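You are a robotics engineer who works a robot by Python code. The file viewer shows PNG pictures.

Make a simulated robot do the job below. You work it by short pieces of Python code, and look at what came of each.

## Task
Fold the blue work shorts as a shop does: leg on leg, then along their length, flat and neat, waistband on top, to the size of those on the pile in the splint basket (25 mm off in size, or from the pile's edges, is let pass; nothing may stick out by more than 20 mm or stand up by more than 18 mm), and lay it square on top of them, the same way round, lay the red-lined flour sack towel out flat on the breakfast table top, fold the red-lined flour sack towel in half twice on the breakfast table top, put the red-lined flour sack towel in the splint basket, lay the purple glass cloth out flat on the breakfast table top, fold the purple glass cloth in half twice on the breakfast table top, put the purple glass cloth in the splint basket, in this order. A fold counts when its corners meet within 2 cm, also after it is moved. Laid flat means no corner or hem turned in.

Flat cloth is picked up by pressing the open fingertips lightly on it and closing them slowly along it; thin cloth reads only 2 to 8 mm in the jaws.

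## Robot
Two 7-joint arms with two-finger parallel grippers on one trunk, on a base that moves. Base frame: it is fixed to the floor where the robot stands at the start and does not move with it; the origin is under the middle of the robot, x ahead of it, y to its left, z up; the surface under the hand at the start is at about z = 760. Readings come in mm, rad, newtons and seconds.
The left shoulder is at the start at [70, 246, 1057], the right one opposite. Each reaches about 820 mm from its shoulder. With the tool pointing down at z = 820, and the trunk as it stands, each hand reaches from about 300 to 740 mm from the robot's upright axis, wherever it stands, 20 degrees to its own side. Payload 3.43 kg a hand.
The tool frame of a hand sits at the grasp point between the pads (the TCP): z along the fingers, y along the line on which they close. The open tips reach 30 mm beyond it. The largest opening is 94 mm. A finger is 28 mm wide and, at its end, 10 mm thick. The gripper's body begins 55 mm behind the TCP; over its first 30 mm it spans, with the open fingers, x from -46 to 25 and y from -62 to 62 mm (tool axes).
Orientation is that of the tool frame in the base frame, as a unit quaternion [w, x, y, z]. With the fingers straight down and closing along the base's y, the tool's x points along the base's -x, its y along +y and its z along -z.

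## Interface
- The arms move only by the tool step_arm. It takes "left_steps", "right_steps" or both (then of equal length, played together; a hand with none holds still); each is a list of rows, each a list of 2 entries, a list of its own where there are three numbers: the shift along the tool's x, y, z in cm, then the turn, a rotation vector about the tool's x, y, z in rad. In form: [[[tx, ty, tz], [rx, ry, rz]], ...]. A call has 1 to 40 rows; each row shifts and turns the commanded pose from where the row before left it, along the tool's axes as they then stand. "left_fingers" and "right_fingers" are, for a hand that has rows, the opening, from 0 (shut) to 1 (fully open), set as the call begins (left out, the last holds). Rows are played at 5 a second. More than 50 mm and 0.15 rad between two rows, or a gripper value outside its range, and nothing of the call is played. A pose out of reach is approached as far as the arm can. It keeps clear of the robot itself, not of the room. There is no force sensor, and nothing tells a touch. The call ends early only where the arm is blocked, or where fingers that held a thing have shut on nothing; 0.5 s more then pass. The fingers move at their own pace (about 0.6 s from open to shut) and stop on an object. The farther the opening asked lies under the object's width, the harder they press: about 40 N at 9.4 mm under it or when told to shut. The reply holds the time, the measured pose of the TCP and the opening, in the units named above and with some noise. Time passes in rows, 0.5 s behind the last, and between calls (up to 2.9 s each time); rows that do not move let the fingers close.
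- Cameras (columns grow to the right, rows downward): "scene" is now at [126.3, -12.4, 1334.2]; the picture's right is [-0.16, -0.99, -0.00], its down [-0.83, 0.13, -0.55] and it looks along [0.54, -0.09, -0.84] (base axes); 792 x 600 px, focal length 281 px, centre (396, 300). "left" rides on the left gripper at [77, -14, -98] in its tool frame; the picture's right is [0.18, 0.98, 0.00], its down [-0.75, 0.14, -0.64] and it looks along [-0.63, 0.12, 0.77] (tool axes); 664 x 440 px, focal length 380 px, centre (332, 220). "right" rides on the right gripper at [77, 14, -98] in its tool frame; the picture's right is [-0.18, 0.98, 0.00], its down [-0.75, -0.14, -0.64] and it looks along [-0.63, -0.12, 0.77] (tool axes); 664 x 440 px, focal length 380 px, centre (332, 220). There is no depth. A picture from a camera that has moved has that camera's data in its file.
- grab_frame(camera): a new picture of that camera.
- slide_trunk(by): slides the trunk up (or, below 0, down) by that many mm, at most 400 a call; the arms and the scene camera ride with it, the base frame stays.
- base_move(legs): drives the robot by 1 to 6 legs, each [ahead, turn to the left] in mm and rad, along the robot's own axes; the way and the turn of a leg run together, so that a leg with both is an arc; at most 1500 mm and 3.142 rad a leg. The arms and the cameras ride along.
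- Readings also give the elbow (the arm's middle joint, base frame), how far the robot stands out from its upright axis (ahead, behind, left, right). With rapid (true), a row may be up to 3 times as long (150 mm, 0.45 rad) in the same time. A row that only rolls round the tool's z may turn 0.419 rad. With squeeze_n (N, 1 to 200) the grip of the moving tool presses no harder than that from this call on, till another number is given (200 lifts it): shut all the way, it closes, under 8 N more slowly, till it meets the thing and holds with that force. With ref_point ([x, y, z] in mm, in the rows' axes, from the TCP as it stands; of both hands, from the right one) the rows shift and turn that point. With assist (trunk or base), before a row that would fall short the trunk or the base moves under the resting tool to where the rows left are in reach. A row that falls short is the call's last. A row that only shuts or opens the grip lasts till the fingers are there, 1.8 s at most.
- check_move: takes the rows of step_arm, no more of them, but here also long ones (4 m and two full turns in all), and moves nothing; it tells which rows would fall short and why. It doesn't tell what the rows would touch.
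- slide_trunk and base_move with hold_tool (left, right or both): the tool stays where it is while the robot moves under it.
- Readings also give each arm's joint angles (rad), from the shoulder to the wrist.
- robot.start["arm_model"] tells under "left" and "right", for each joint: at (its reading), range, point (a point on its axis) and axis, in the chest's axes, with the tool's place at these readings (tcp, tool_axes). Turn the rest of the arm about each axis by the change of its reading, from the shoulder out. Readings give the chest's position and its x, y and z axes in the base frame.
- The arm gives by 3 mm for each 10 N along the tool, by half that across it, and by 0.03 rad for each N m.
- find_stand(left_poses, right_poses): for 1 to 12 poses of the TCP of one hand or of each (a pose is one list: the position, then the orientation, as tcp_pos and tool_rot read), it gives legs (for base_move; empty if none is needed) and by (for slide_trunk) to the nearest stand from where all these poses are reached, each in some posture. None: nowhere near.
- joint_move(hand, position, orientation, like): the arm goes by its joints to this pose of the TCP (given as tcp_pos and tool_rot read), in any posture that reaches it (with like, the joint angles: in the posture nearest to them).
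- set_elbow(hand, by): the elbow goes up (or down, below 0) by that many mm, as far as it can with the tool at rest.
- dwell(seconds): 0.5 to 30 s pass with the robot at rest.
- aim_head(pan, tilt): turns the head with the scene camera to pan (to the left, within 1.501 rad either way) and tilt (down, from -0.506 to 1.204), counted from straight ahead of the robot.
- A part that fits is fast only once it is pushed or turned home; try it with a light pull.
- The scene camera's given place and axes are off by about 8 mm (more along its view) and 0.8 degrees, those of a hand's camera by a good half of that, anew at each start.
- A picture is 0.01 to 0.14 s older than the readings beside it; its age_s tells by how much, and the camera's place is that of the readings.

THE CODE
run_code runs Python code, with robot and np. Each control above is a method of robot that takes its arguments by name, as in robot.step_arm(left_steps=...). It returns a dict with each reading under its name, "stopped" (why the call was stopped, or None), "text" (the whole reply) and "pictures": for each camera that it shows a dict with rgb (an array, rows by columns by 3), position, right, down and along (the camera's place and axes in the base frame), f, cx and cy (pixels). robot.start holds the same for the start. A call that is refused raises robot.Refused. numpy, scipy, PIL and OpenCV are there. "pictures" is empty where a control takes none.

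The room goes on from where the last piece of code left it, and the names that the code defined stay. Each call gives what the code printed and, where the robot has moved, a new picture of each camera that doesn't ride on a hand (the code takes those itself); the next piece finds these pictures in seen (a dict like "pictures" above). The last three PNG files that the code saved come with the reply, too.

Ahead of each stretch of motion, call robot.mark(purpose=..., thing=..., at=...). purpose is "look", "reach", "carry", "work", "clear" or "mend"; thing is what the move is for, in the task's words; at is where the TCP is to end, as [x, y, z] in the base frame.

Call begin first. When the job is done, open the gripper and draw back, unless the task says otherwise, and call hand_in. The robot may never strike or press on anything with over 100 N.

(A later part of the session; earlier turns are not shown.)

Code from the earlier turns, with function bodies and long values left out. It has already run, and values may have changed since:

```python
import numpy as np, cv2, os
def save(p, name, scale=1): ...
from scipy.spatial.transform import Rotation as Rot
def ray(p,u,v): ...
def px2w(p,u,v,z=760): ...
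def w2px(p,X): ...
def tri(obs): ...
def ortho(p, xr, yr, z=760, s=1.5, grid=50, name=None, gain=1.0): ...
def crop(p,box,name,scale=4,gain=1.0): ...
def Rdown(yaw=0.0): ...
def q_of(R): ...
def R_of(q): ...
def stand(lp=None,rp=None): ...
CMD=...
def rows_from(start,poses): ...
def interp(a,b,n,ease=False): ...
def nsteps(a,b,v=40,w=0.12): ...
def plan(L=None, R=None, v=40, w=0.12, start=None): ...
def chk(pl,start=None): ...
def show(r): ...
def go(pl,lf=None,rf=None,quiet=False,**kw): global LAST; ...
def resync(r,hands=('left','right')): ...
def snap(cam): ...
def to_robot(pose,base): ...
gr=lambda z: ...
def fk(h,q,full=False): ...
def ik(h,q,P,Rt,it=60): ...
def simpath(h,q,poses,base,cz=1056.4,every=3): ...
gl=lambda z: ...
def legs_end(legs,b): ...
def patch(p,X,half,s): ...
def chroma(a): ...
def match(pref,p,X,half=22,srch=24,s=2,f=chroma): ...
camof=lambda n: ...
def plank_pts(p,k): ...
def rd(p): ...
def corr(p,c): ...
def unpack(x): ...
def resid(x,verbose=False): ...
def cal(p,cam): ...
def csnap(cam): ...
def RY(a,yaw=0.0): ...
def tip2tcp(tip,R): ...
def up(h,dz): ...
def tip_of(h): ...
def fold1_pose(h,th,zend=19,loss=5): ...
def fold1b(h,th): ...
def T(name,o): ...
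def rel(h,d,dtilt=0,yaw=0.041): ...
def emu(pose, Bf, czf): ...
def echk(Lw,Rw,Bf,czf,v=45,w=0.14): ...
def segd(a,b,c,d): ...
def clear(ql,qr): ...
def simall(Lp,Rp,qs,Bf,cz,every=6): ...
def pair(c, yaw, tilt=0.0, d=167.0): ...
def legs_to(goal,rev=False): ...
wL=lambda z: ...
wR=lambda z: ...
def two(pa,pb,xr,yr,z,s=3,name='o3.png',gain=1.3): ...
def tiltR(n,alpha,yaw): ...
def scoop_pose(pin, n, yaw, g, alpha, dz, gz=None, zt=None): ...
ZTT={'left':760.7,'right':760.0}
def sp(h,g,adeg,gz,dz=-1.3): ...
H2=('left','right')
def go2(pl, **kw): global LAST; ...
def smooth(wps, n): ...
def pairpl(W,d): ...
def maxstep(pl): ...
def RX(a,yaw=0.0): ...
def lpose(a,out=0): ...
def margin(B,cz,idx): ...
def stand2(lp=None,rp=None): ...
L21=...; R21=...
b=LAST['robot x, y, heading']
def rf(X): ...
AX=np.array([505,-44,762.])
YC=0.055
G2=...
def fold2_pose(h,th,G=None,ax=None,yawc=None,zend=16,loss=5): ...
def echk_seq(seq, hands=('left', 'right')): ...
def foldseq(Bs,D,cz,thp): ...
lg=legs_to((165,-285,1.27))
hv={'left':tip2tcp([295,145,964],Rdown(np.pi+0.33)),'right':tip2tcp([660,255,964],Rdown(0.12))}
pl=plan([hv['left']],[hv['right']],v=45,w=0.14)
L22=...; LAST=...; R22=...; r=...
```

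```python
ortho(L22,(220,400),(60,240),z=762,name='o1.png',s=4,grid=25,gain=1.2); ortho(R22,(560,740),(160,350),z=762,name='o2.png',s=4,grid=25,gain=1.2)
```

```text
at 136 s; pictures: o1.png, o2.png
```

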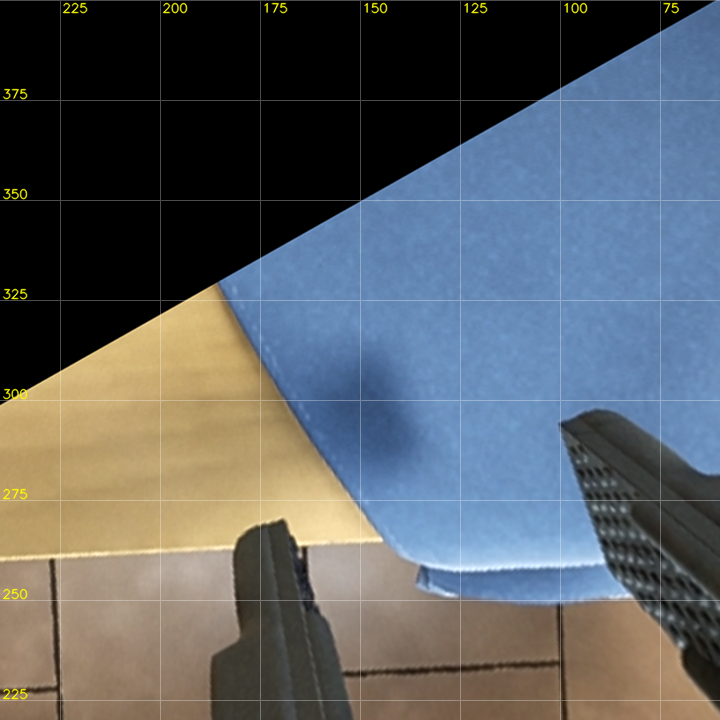

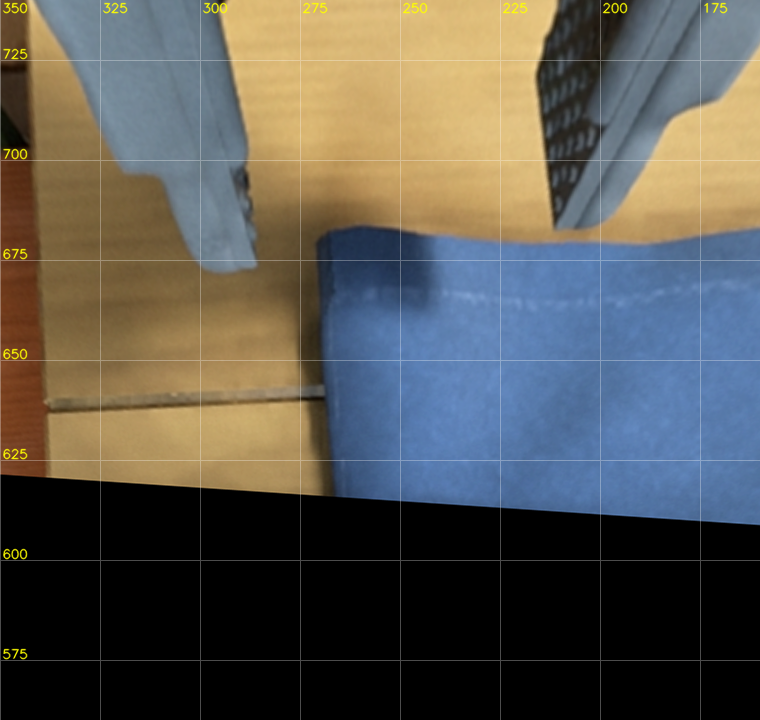

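```python
def nvec(yaw): return np.array([np.sin(yaw),-np.cos(yaw)])
E={'left':(np.array([290,162.]),0.47,np.pi+0.47),'right':(np.array([660,270.]),0.11,0.11)}
def scp(h,g,dz,inner=38,adeg=6):
    e,yw,tyaw=E[h]; n=nvec(yw)
    return scoop_pose(e+inner*n,n,tyaw,g,np.radians(adeg),dz,gz=8,zt=ZTT[h])
pl=plan(*[[scp(h,46,16),scp(h,46,-0.6)] for h in H2],v=[22,6],w=0.1); r=chk(pl)
if 'every row' in r['text']:
    go2(pl,lf=46/94,rf=46/94)
    L23=csnap('left'); R23=csnap('right'); crop(L23,(170,20,500,280),'L.png',3,1.4); crop(R23,(150,20,480,280),'R.png',3,1.4)
```

```text
right hand would fall short: row 5 (row 5: the arm is stretched; short by 7.0 mm and 0.0 rad; the last pose is in reach with the trunk moved by -50.0 mm; with assist the robot looks for a place from which the rows are in reach)
at 136 s; pictures: scene
```

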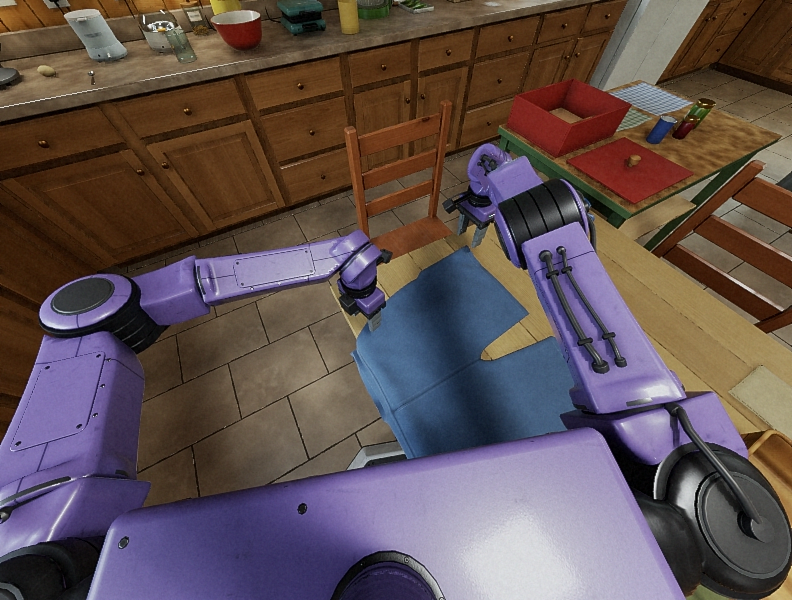

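```python
b=LAST['robot x, y, heading']
seq=[({h:scp(h,46,-0.6) for h in H2},b,1072)]+foldseq(b,255,1072,1.57)[1:]
t=echk_seq(seq); print(t)
if 'every row' in t:
    r=robot.slide_trunk(by=-37); LAST=r; resync(r)
    pl=plan(*[[scp(h,46,12),scp(h,46,-0.6)] for h in H2],v=[12,6],w=0.08); r=chk(pl)
    if 'every row' in r['text']:
        go2(pl,lf=46/94,rf=46/94)
        L23=csnap('left'); R23=csnap('right'); crop(L23,(170,20,500,280),'L.png',3,1.4); crop(R23,(150,20,480,280),'R.png',3,1.4)
```

```text
every row is in reach
every row is in reach
t 138.6 stopped None base [164.9, -288.3, 1.261] chest z 1074
 left [295.4 151.2 793.7] err [-0.  -0.1  2.8] rot err 0.013 w 45.6 j [ 1.42  0.4   1.48  1.67  1.01  1.66 -0.02] elbow [-46.0, 146.0, 1031.0]
 right [660.8 258.2 792.5] err [-0.5  0.1  2.3] rot err 0.008 w 45.9 j [ 1.61 -0.01 -0.48  0.39  0.92 -1.6   1.46] elbow [519.0, -18.0, 1058.0]
at 139 s; pictures: scene, L.png, R.png
```

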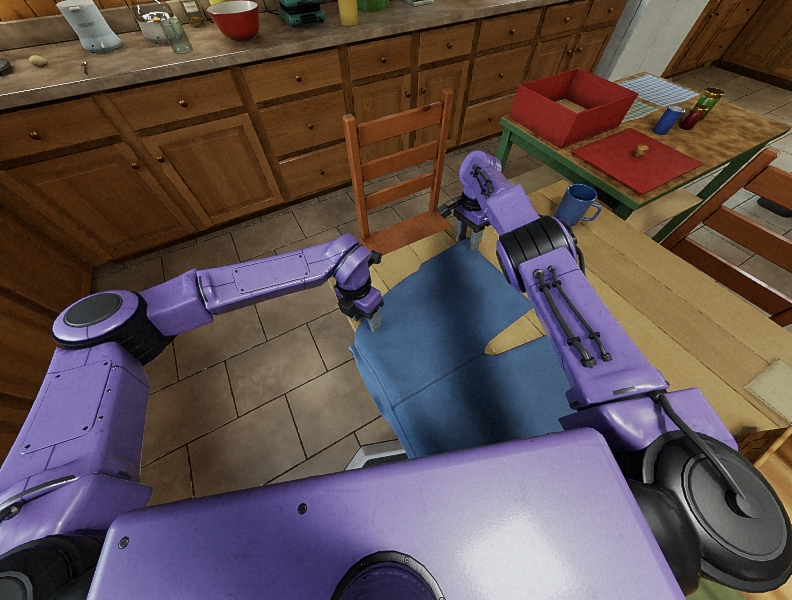

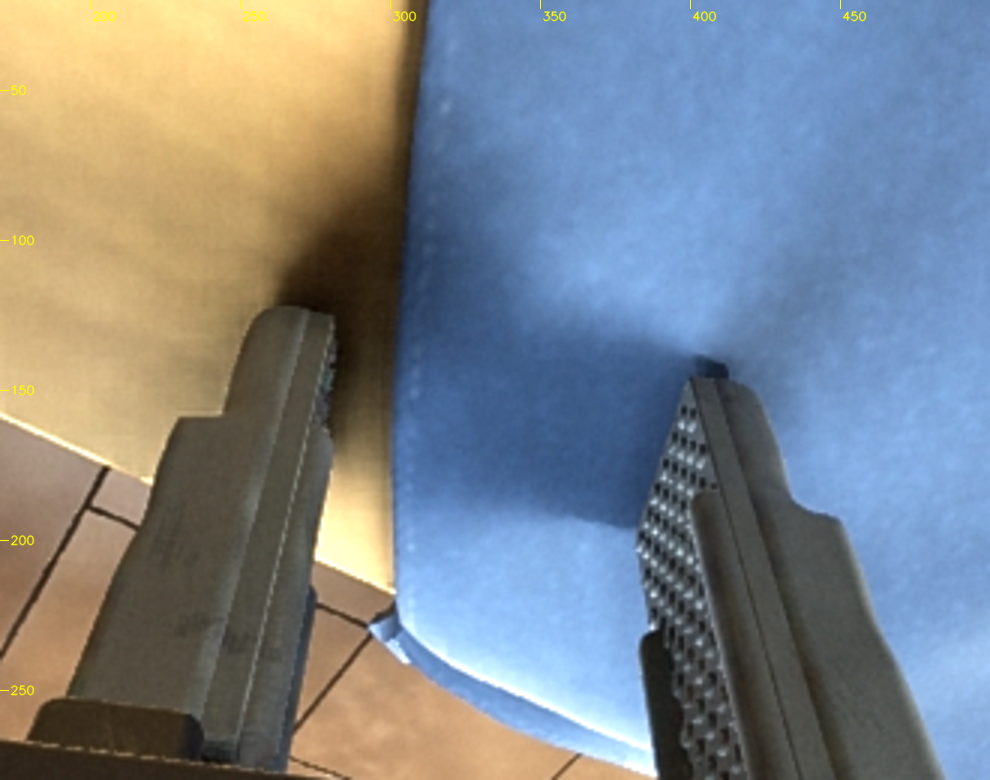

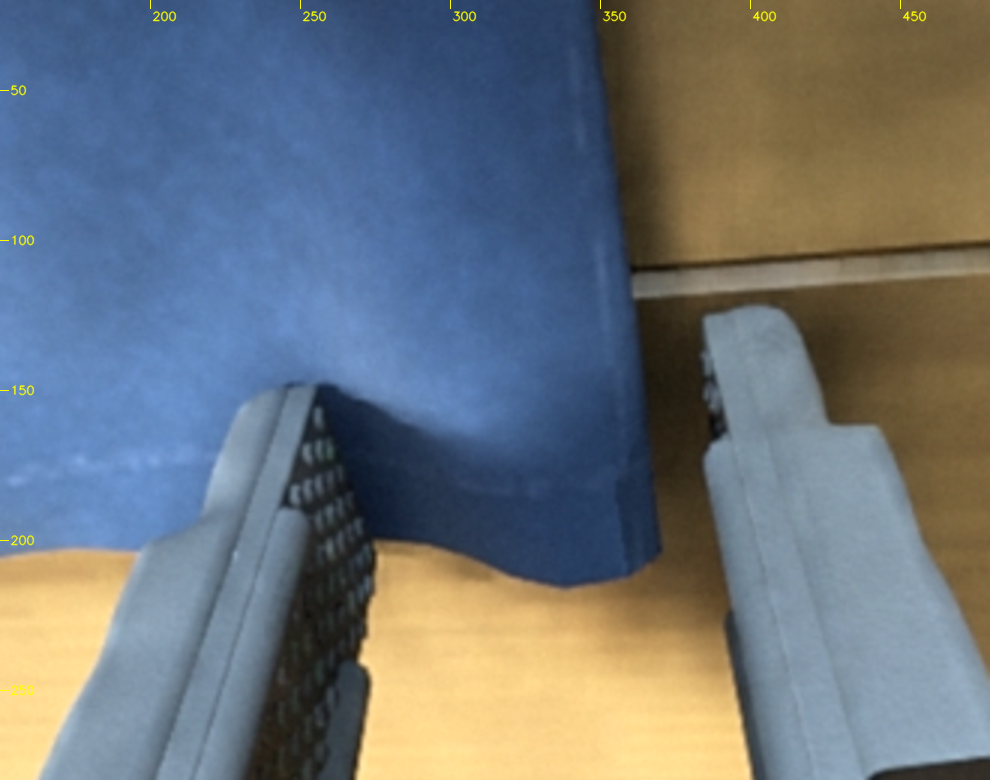

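```python
pl={h:interp(CMD[h],scp(h,6,-0.6,inner=33,adeg=8),3) for h in H2}; pl={h:pl[h]+[pl[h][-1]]*3 for h in H2}
r=go2(pl,lf=0,rf=0,squeeze_n=20)
L24=csnap('left'); R24=csnap('right'); crop(L24,(170,20,500,280),'L.png',3,1.4); crop(R24,(150,20,480,280),'R.png',3,1.4)
S18=csnap('scene'); ortho(S18,(180,850),(-480,380),z=762,name='o1.png',s=1.4,gain=1.4)
print(tip_of('left'),tip_of('right'))
```

```text
t 141.0 stopped None base [164.9, -288.3, 1.261] chest z 1074
 left [301.9 137.9 792.1] err [ 0.2 -1.   1. ] rot err 0.006 w 2.7 j [ 1.4   0.39  1.5   1.67  1.03  1.65 -0.  ] elbow [-43.0, 145.0, 1025.0]
 right [662.4 243.7 791.3] err [-0.4 -0.6  0.9] rot err 0.002 w 6.1 j [ 1.67 -0.04 -0.49  0.53  0.91 -1.57  1.43] elbow [511.0, -15.0, 1076.0]
[303.59981094 135.22692131 761.40121756] [663.29655409 240.15229772 760.70121756]
at 141 s; pictures: scene, L.png, R.png, o1.png
```

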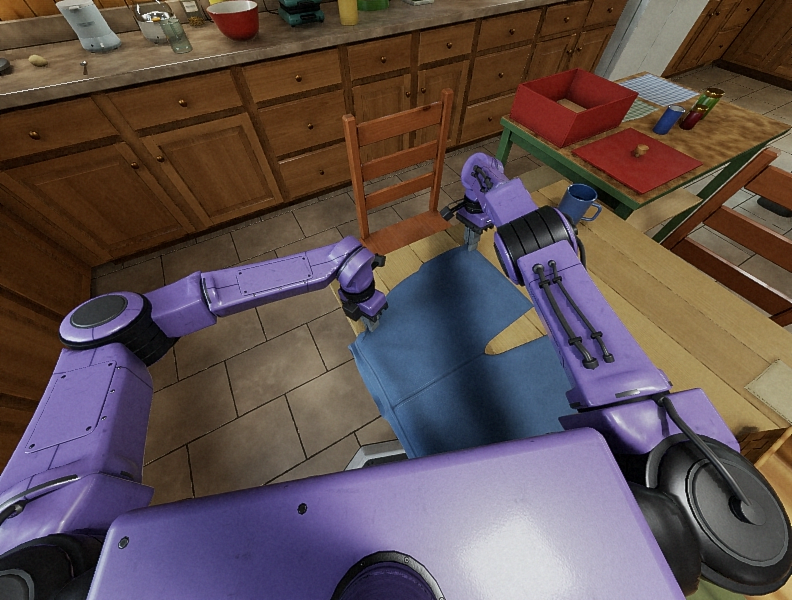

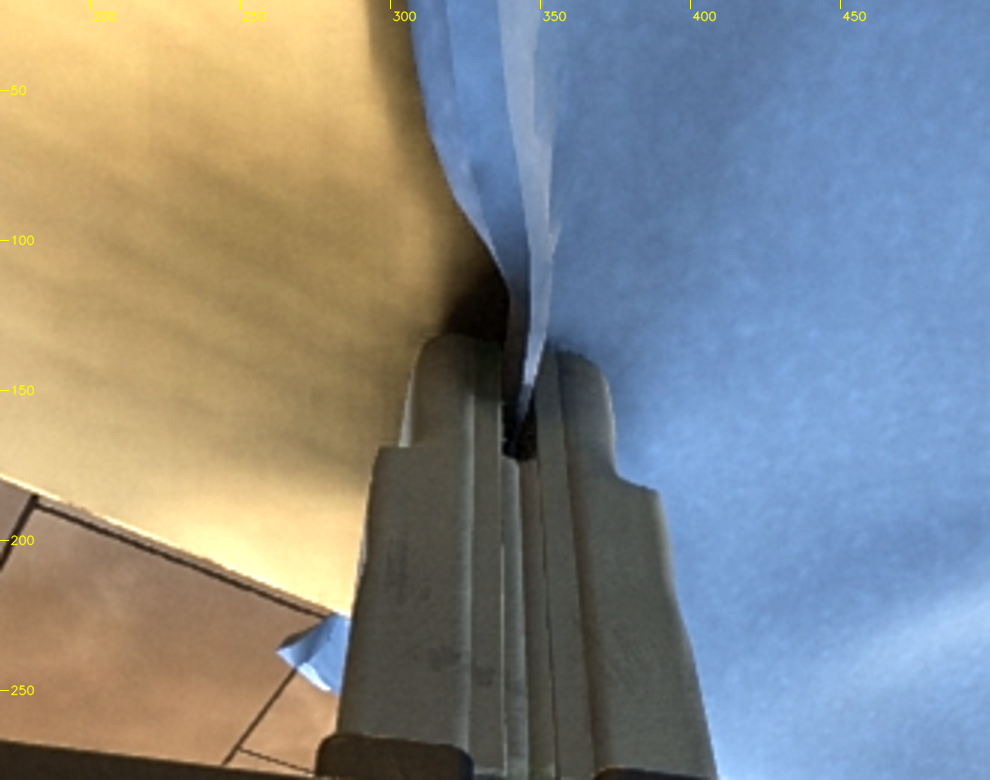

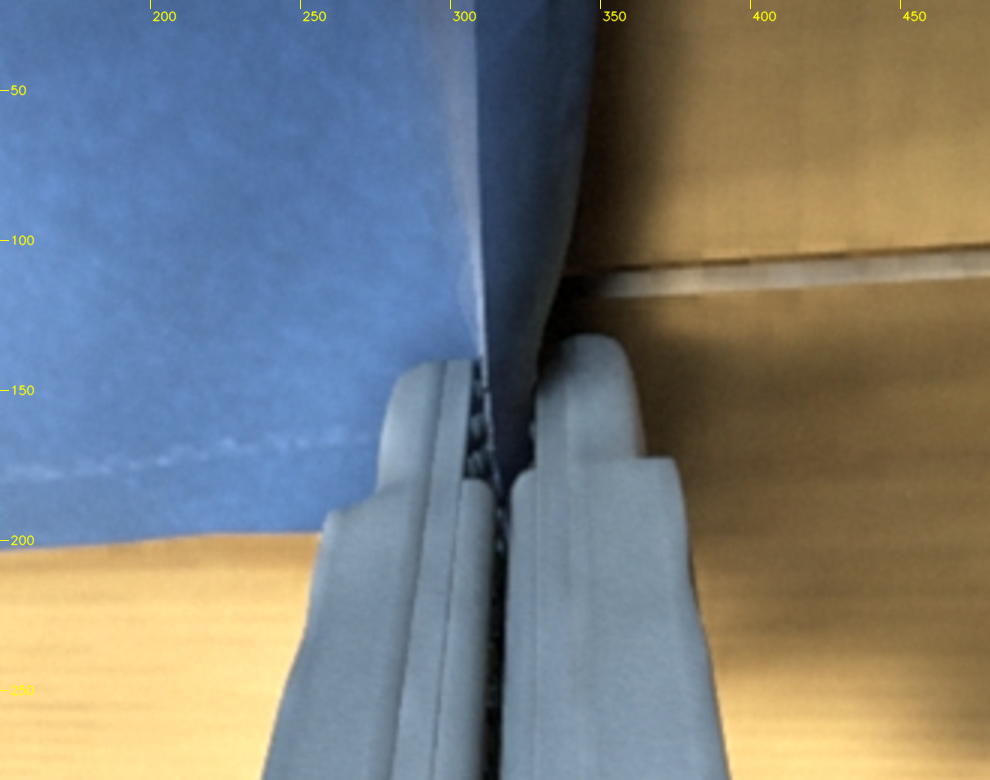

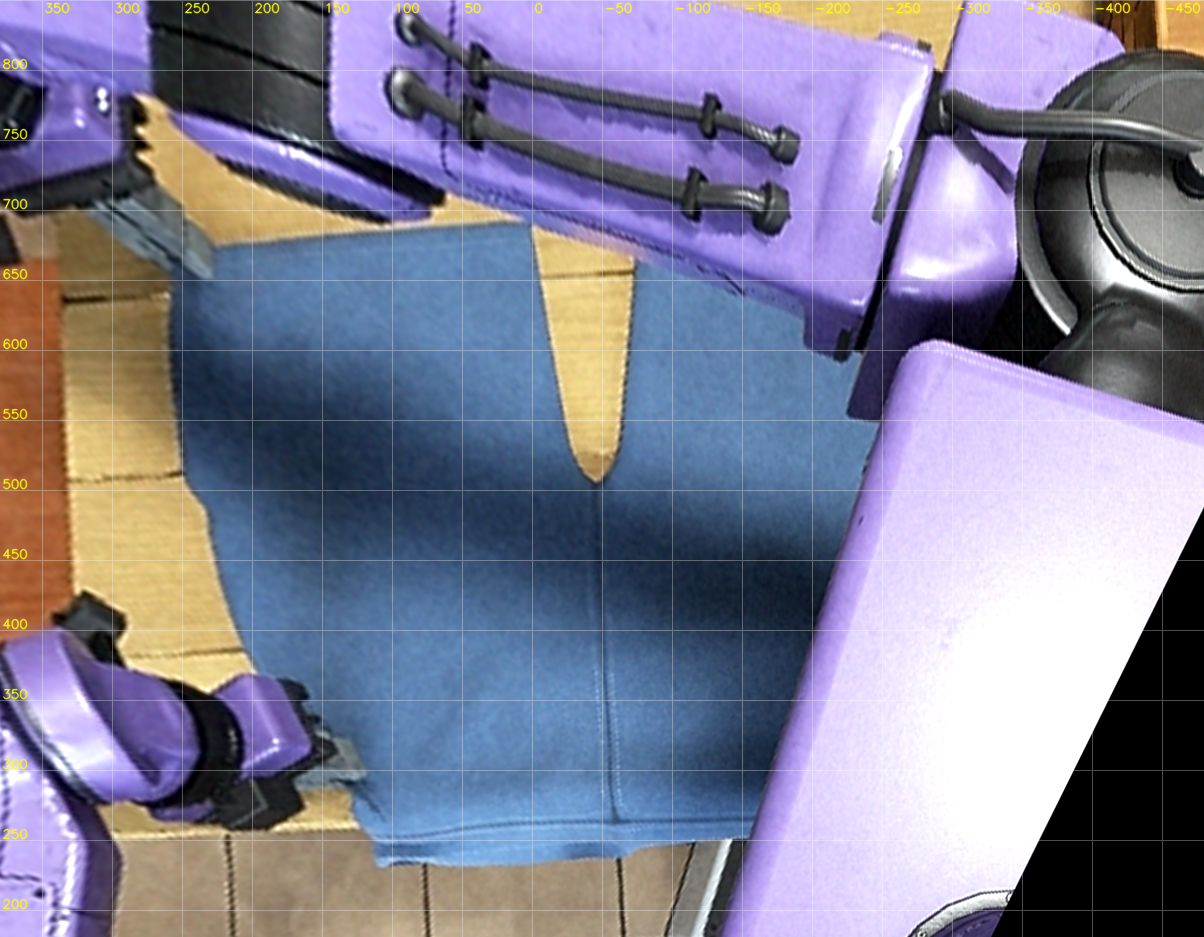

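```python
AX=np.array([505,-45,762.]); YC=0.054
a_=np.array([np.cos(YC),np.sin(YC),0]); n_=np.array([-np.sin(YC),np.cos(YC),0])
G2={'left':dict(s=(tip_of('left')-AX)@a_,r=(tip_of('left')-AX)@n_,y0=np.pi+0.47,y1=np.pi-0.33,t0=-0.13,tm=0.05,t1=0.55),
    'right':dict(s=(tip_of('right')-AX)@a_,r=(tip_of('right')-AX)@n_,y0=0.11,y1=0.0,t0=-0.14,tm=0.3,t1=0.7)}
print(G2)
TH=1.57
p1={h:[fold2_pose(h,t,loss=3) for t in TH*np.array([0.03,0.08,0.15,0.22,0.3,0.38,0.46,0.54,0.62,0.7,0.78,0.86,0.93,0.98,1])] for h in H2}
print(maxstep(p1)); b=LAST['robot x, y, heading']
t=echk_seq(foldseq(b,255,LAST['chest position'][2],TH)[1:]); print(t); r=chk(p1)
if 'every row' in t and 'every row' in r['text']:
    robot.mark(purpose='work',thing='blue work shorts',at=list(map(float,fold2_pose('right',np.pi)[0])))
    r=go2(p1)
    if not r['stopped']:
        r=robot.base_move(legs=[[-255,0]],hold_tool='both'); LAST=r; show(r); resync(r)
        S19=csnap('scene'); L25=csnap('left'); R25=csnap('right'); save(L25,'L.png',1.2); save(R25,'R.png',1.2)
        ortho(S19,(180,850),(-480,380),z=762,name='o1.png',s=1.4,gain=1.4)
```

```text
{'left': {'s': np.float64(-191.37909437132504), 'r': np.float64(190.83453973957702), 'y0': 3.611592653589793, 'y1': 2.811592653589793, 't0': -0.13, 'tm': 0.05, 't1': 0.55}, 'right': {'s': np.float64(173.4565554231736), 'r': np.float64(276.19278650014775), 'y0': 0.11, 'y1': 0.0, 't0': -0.14, 'tm': 0.3, 't1': 0.7}}
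{'left': (np.float64(23.3), np.float64(0.057)), 'right': (np.float64(34.1), np.float64(0.035))}
every row is in reach
every row is in reach
t 144.6 stopped None base [164.9, -288.3, 1.261] chest z 1073
 left [314.7 -57.1 976.4] err [ 0.7 -0.4 -0.7] rot err 0.007 w 2.7 j [1.81 0.09 1.71 2.03 1.15 2.01 0.1 ] elbow [40.0, 126.0, 1145.0]
 right [ 678.5  -43.5 1057.8] err [-0.2  0.8 -0.8] rot err 0.003 w 6.1 j [ 2.96 -0.3  -0.82  2.1   1.05 -1.3   0.48] elbow [381.0, -204.0, 1348.0]
t 150.8 stopped None base [88.5, -520.4, 1.268] chest z 1074
 left [314.  -50.1 976.2] err [ 0.   6.6 -0.9] rot err 0.012 w 2.7 j [ 1.85  0.01  1.48  1.19  1.18  1.94 -0.65] elbow [-16.0, -121.0, 1150.0]
 right [ 677.9  -34.1 1057.6] err [-0.8 10.2 -1. ] rot err 0.006 w 6.1 j [ 2.34  0.03 -0.62  1.02  1.1  -1.49  1.04] elbow [437.0, -321.0, 1258.0]
at 151 s; pictures: scene, L.png, R.png, o1.png
```

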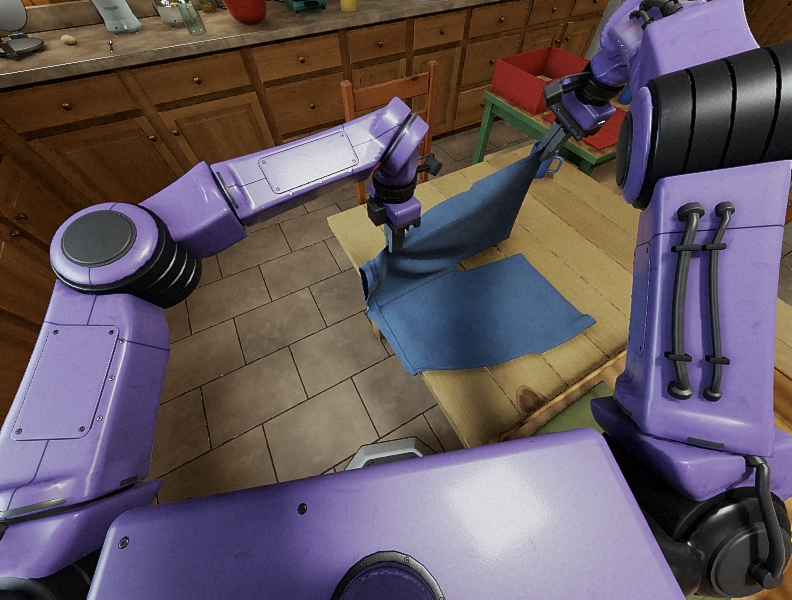

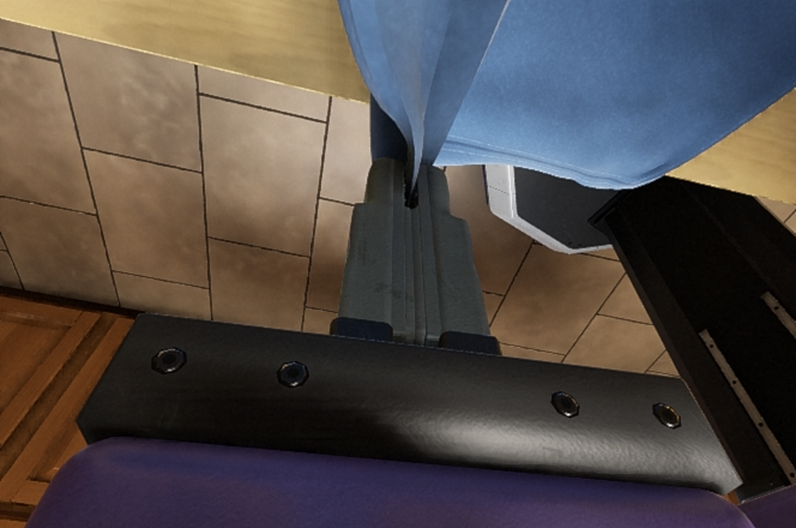

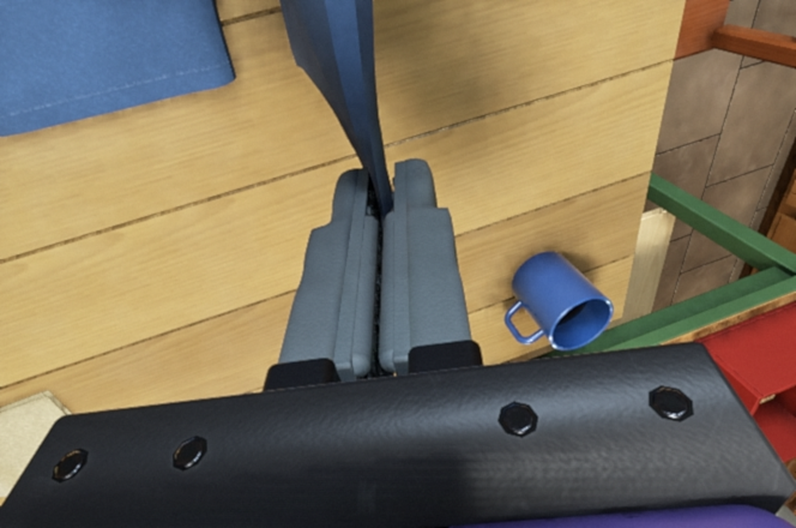

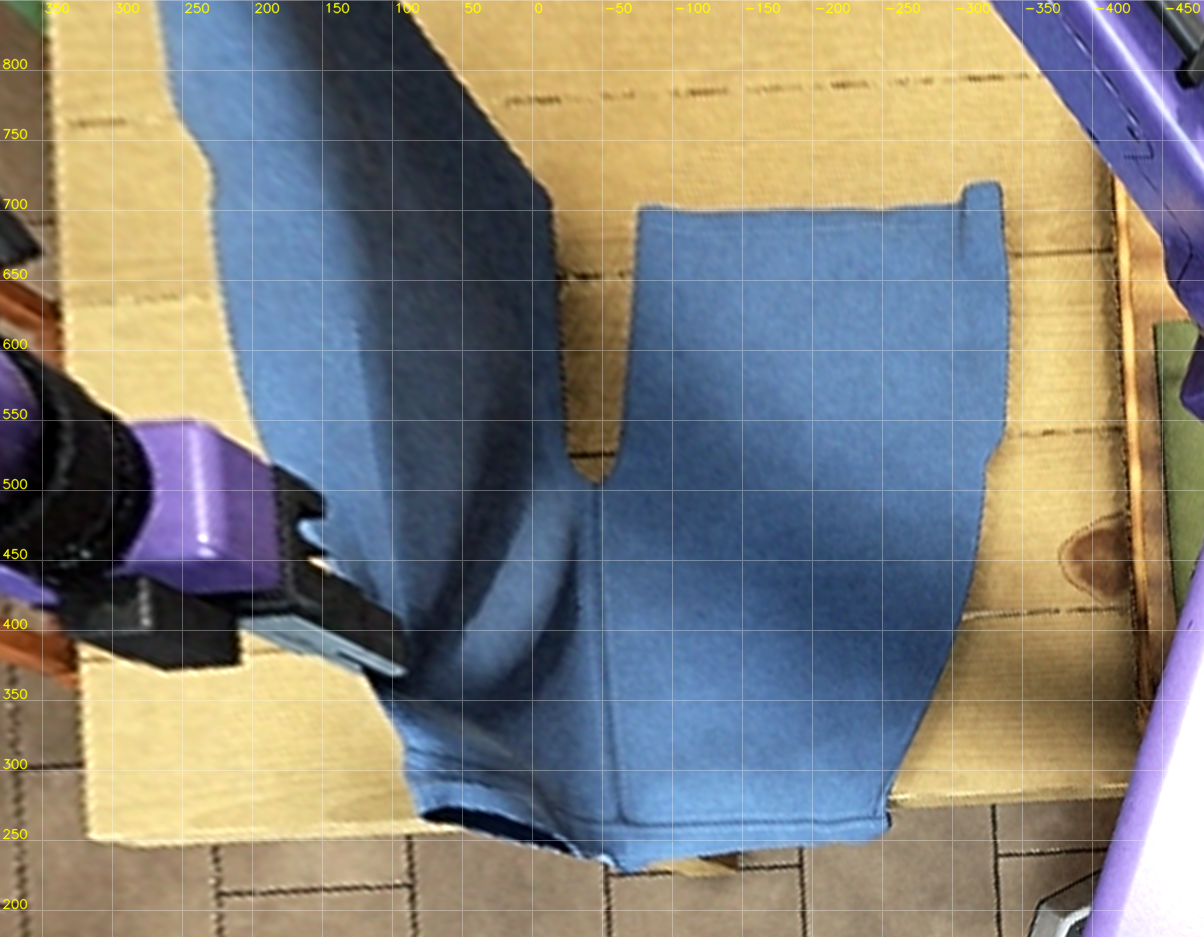

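```python
ths=TH+(np.pi-TH)*np.array([0.03,0.1,0.17,0.25,0.33,0.41,0.49,0.57,0.65,0.73,0.8,0.86,0.91,0.95,0.98,1])
p2={h:[fold2_pose(h,t,loss=3) for t in ths] for h in H2}
print(maxstep(p2)); r=chk(p2)
if 'every row' in r['text']:
    r=go2(p2)
    S20=csnap('scene'); L26=csnap('left'); R26=csnap('right'); save(L26,'L.png',1.2); save(R26,'R.png',1.2)
    ortho(S20,(180,800),(-450,100),z=765,name='o1.png',s=1.8,gain=1.4)
```

```text
{'left': (np.float64(23.5), np.float64(0.051)), 'right': (np.float64(33.6), np.float64(0.032))}
every row is in reach
t 155.5 stopped None base [88.5, -520.4, 1.27] chest z 1074
 left [ 324.3 -259.1  803.9] err [-0.6 -0.6  0.3] rot err 0.003 w 2.7 j [ 1.75 -0.41  1.19  1.65  0.75  1.85 -0.1 ] elbow [85.0, -181.0, 1108.0]
 right [ 693.8 -324.9  805.7] err [-0.2  2.8  4.8] rot err 0.056 w 5.8 j [ 2.65  0.62 -0.87  2.03  1.56 -0.8  -0.78] elbow [561.0, -466.0, 1261.0]
at 156 s; pictures: scene, L.png, R.png, o1.png
```

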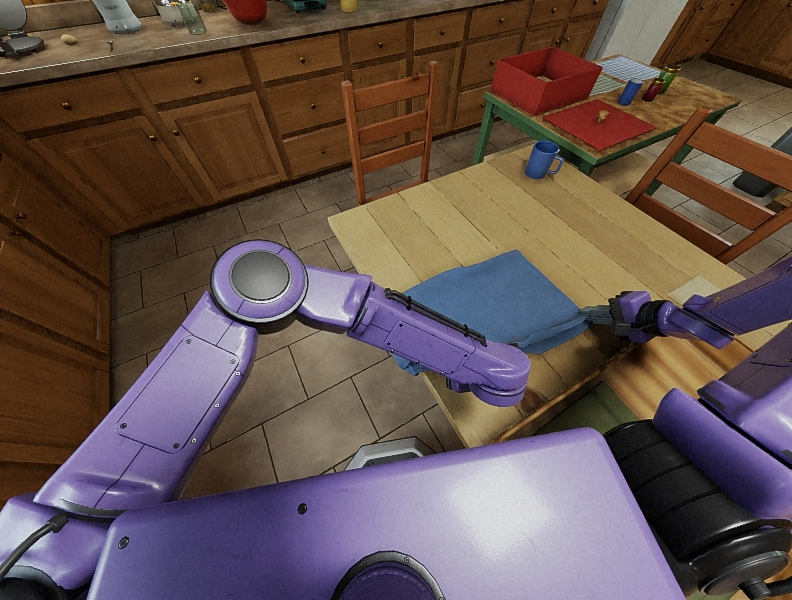

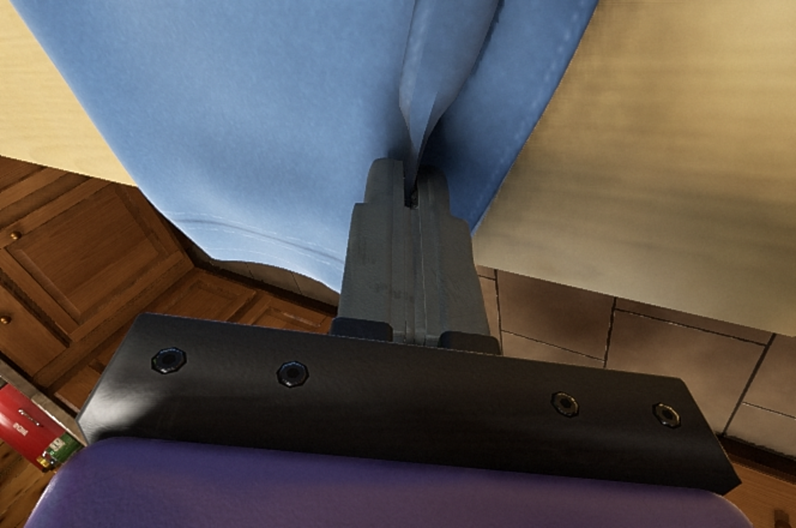

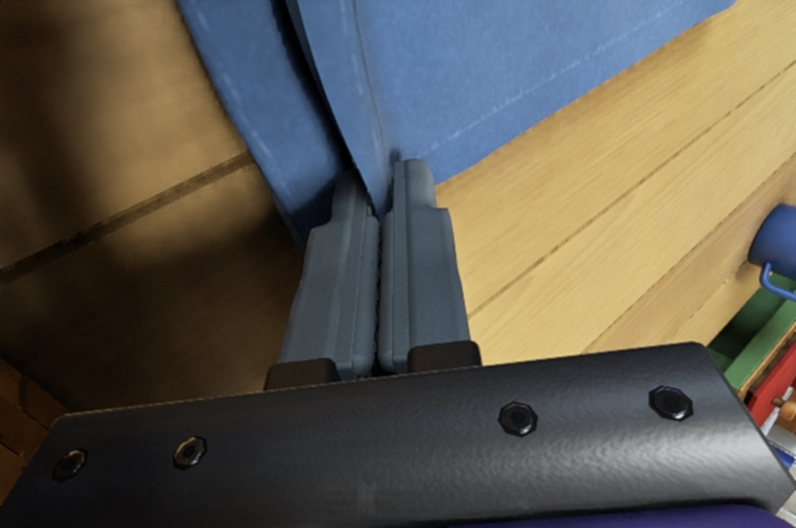

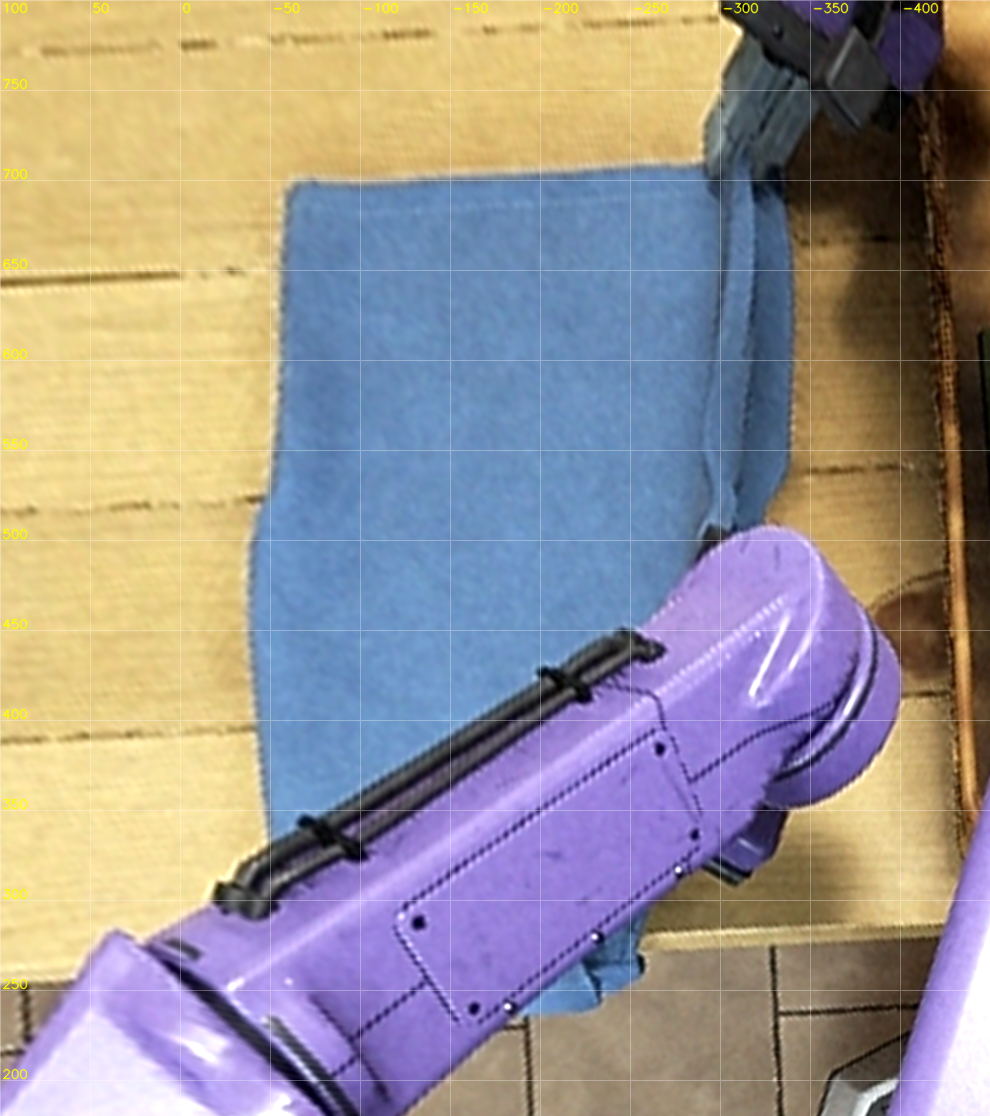

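```python
tr=tip_of('right')
pl=plan(None,[tip2tcp(tr+[0,2,3],RX(0.5,YC)*Rdown(0.0)),tip2tcp(tr+[0,-1,0],RX(0.28,YC)*Rdown(0.0))],v=10,w=0.1)
r=go2(pl)
S21=csnap('scene')
two(S19,S21,(300,950),(-620,-300),832,s=1.6,gain=1.5)
```

```text
t 157.1 stopped None base [88.5, -520.4, 1.27] chest z 1074
 left [ 326.1 -259.6  804. ] err [ 1.2 -1.1  0.4] rot err 0.003 w 2.7 j [ 1.75 -0.41  1.2   1.65  0.75  1.85 -0.1 ] elbow [85.0, -181.1, 1109.0]
 right [ 694.1 -317.6  806.9] err [0.7 0.1 0.1] rot err 0.005 w 5.4 j [ 2.42  0.29 -0.78  1.98  1.32 -0.74 -0.3 ] elbow [503.0, -373.0, 1265.0]
at 158 s; pictures: scene, o3.png
```

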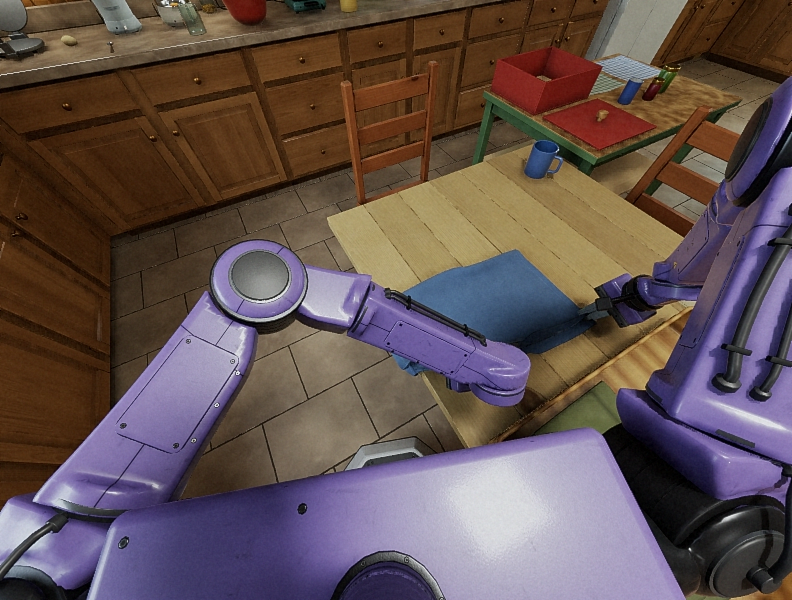

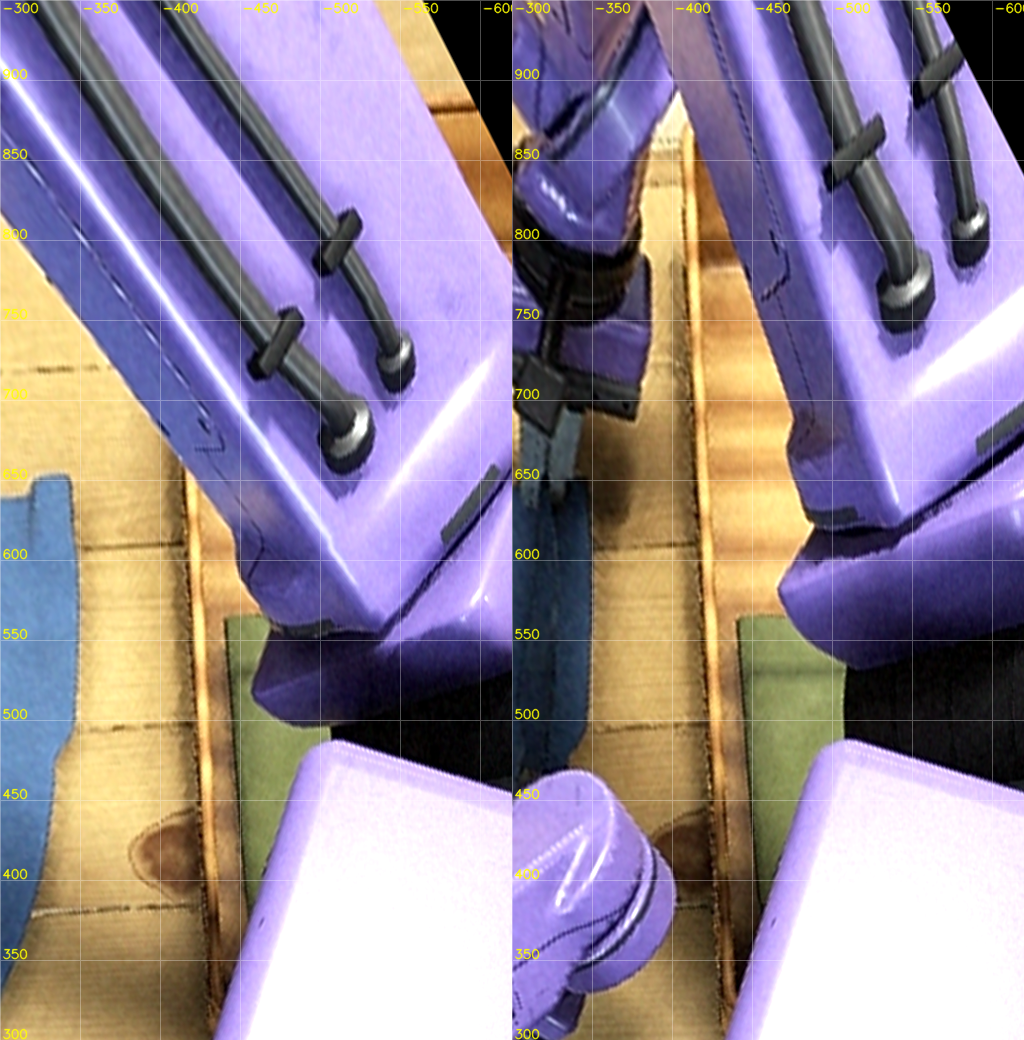

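```python
def hand_pts(h,g=30):
    sy=-14 if h=='left' else 14; P=[]
    for x in np.linspace(-46,25,5):
        for y in np.linspace(-62,62,9):
            for z in (-55,-70,-85,-110): P.append((x,y,z))
    for x in (55,77,102):
        for y in (-22,0,22):
            for z in (-85,-105,-125): P.append((x,y+sy,z))
    for x in (-14,14):
        for s in (-1,1):
            for z,t in ((30,8),(20,10),(10,15),(-10,16),(-35,18),(-55,20)): P+= [(x,s*(g/2+t),z),(x,s*g/2,z)]
    return np.array(P,float)
BK=dict(c=np.array([607.,-611.]),yaw=0.048,hx=280.,hy=185.,top=835.)
def basket_gap(h,poses,g=30):
    # least distance of the hand to the basket's walls, and lowest point
    Rb=Rot.from_euler('z',BK['yaw']); m=1e9; lo=1e9; P=hand_pts(h,g)
    for p,R in poses:
        X=p+R.apply(P); Y=Rb.inv().apply(X-[*BK['c'],0]); lo=min(lo,X[:,2].min())
        dx=np.abs(Y[:,0])-BK['hx']; dy=np.abs(Y[:,1])-BK['hy']
        d2=np.where((dx<0)&(dy<0),np.minimum(-dx,-dy),np.hypot(np.clip(dx,0,None),np.clip(dy,0,None)))
        m=min(m,np.hypot(np.clip(d2-5,0,None),np.clip(X[:,2]-BK['top'],0,None)).min())
    return round(m,1),round(lo,1)
print('earlier pose',basket_gap('right',p2['right'][-1:],6))
def relx(h,d,dt=0): return tip2tcp(tip_of(h)+np.array(d,float),RX(dt,YC)*CMD[h][1])
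wl=[relx('left',[0,-2,1]),relx('left',[-6,-18,6],-0.08),relx('left',[-12,-36,22],-0.25),relx('left',[-10,-30,70],-0.45),relx('left',[-10,10,135],-0.55)]
wr=[relx('right',[0,-2,1]),relx('right',[0,-15,8],-0.06),relx('right',[0,-27,26],-0.15),relx('right',[-10,-25,70],-0.25),relx('right',[-60,10,135],-0.28)]
pl=plan(wl,wr,v=[20,18,22,35,45]); pl={h:[CMD[h]]+pl[h] for h in pl}
print([basket_gap(h,pl[h]) for h in H2]); r=chk(pl)
if 'every row' in r['text'] and min(basket_gap(h,pl[h])[0] for h in H2)>8:
    robot.mark(purpose='clear',thing='blue work shorts',at=list(map(float,wr[-1][0])))
    go2(pl,lf=0.3,rf=0.3)
    S22=csnap('scene'); L27=csnap('left'); R27=csnap('right'); save(L27,'L.png',1.2); save(R27,'R.png',1.2)
    ortho(S22,(180,800),(-450,100),z=765,name='o1.png',s=1.8,gain=1.4)
```

```text
earlier pose (np.float64(0.0), np.float64(770.4))
[(np.float64(65.4), np.float64(764.1)), (np.float64(21.5), np.float64(771.4))]
every row is in reach
t 164.0 stopped None base [88.5, -520.4, 1.268] chest z 1074
 left [ 313.4 -233.2  943.3] err [-0.6 -0.3  0.3] rot err 0.003 w 28.6 j [ 1.76 -0.03  1.59  1.66  1.15  1.9  -0.52] elbow [-3.0, -121.0, 1129.0]
 right [ 632.9 -299.7  942.9] err [-0.  -0.3 -0.1] rot err 0.002 w 28.6 j [ 2.57 -0.26 -0.85  2.07  1.04 -1.14  0.41] elbow [347.0, -347.0, 1303.0]
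at 164 s; pictures: scene, L.png, R.png, o1.png
```

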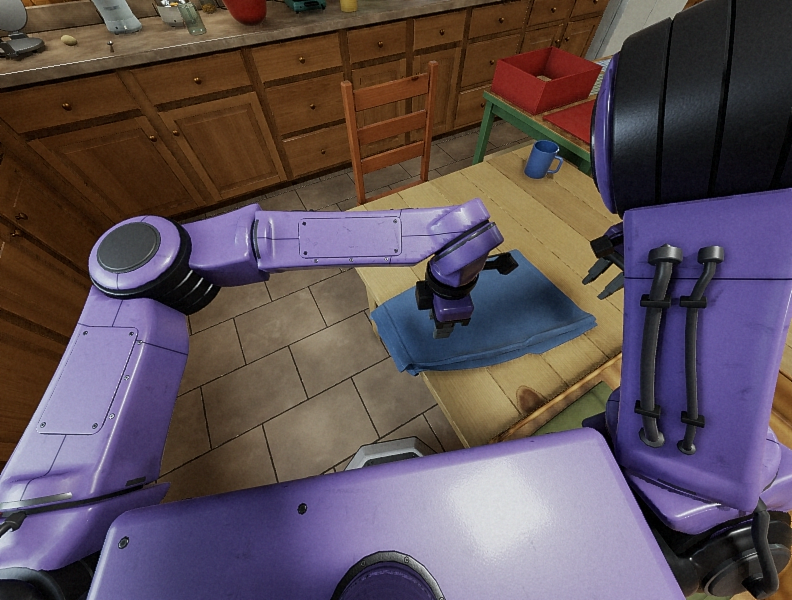

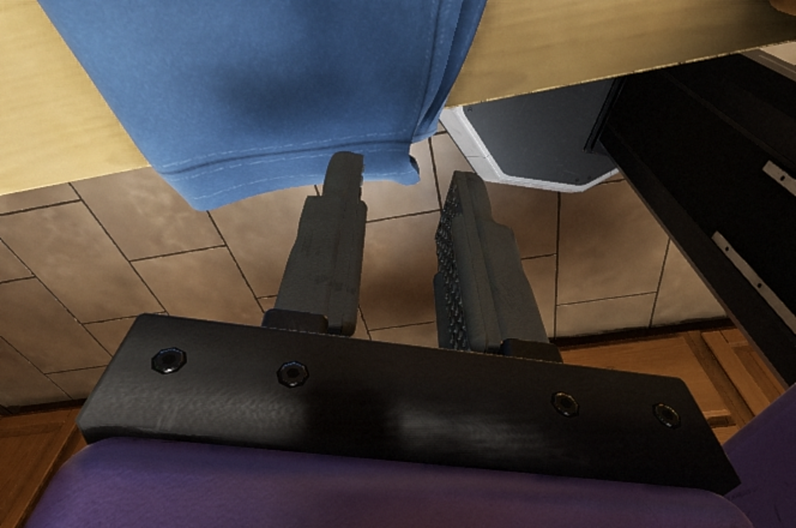

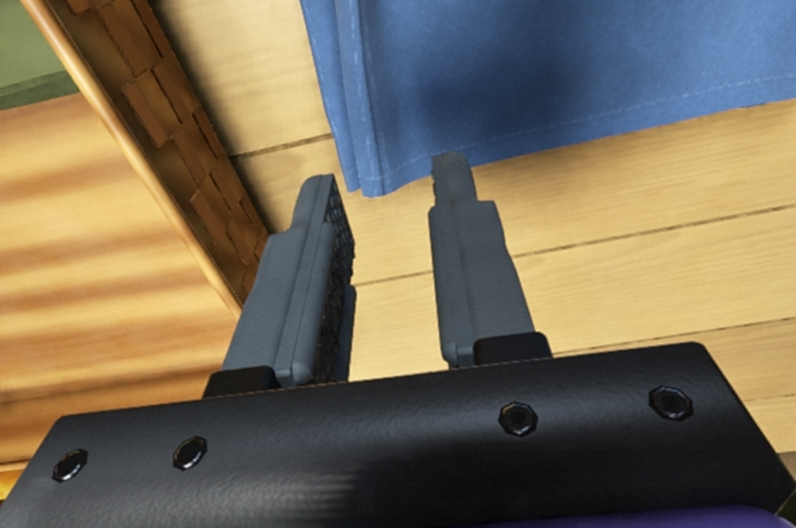

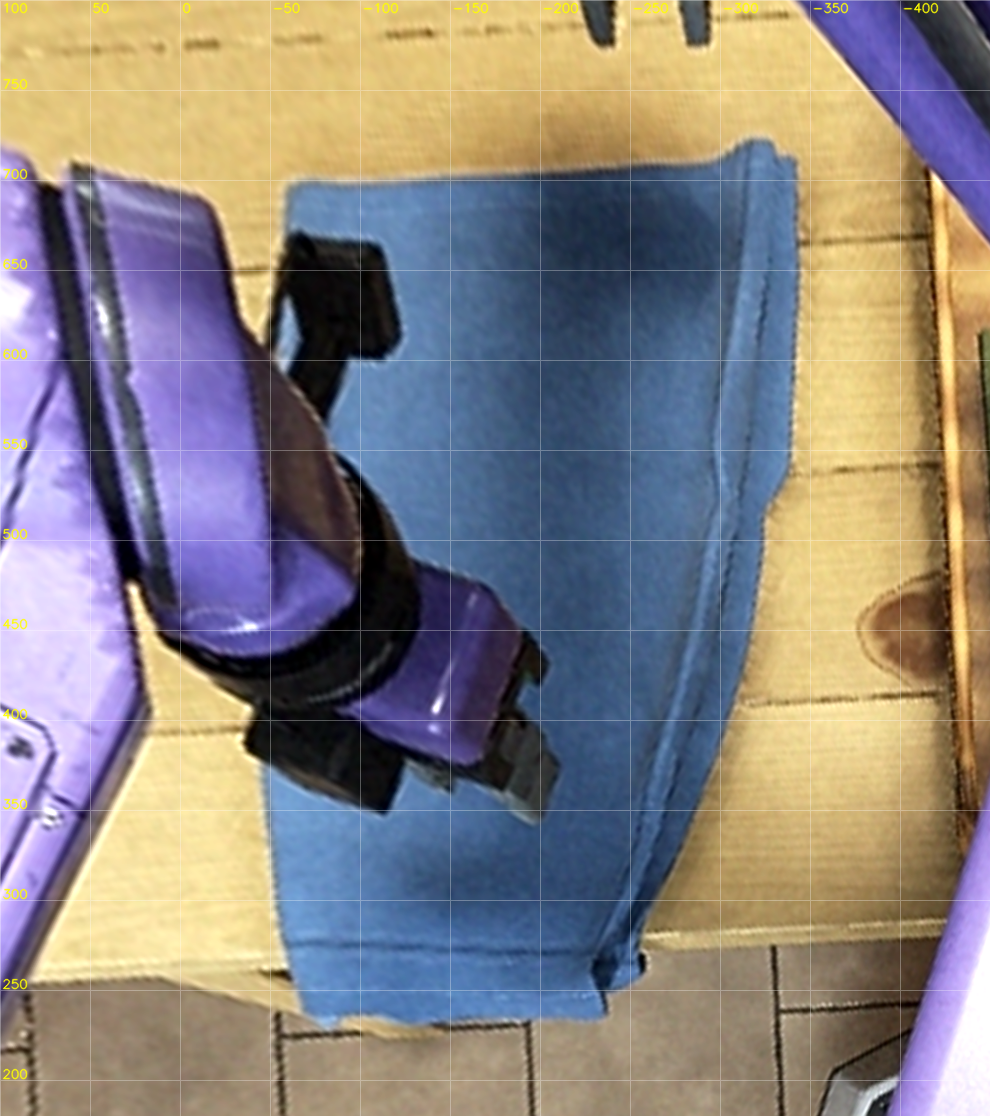

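```python
crop(R27,(230,0,400,190),'c1.png',6,1.3); crop(L27,(270,0,440,180),'c2.png',6,1.4); crop(S22,(360,280,610,390),'c3.png',6,1.8)
```

```text
at 164 s; pictures: c1.png, c2.png, c3.png
```

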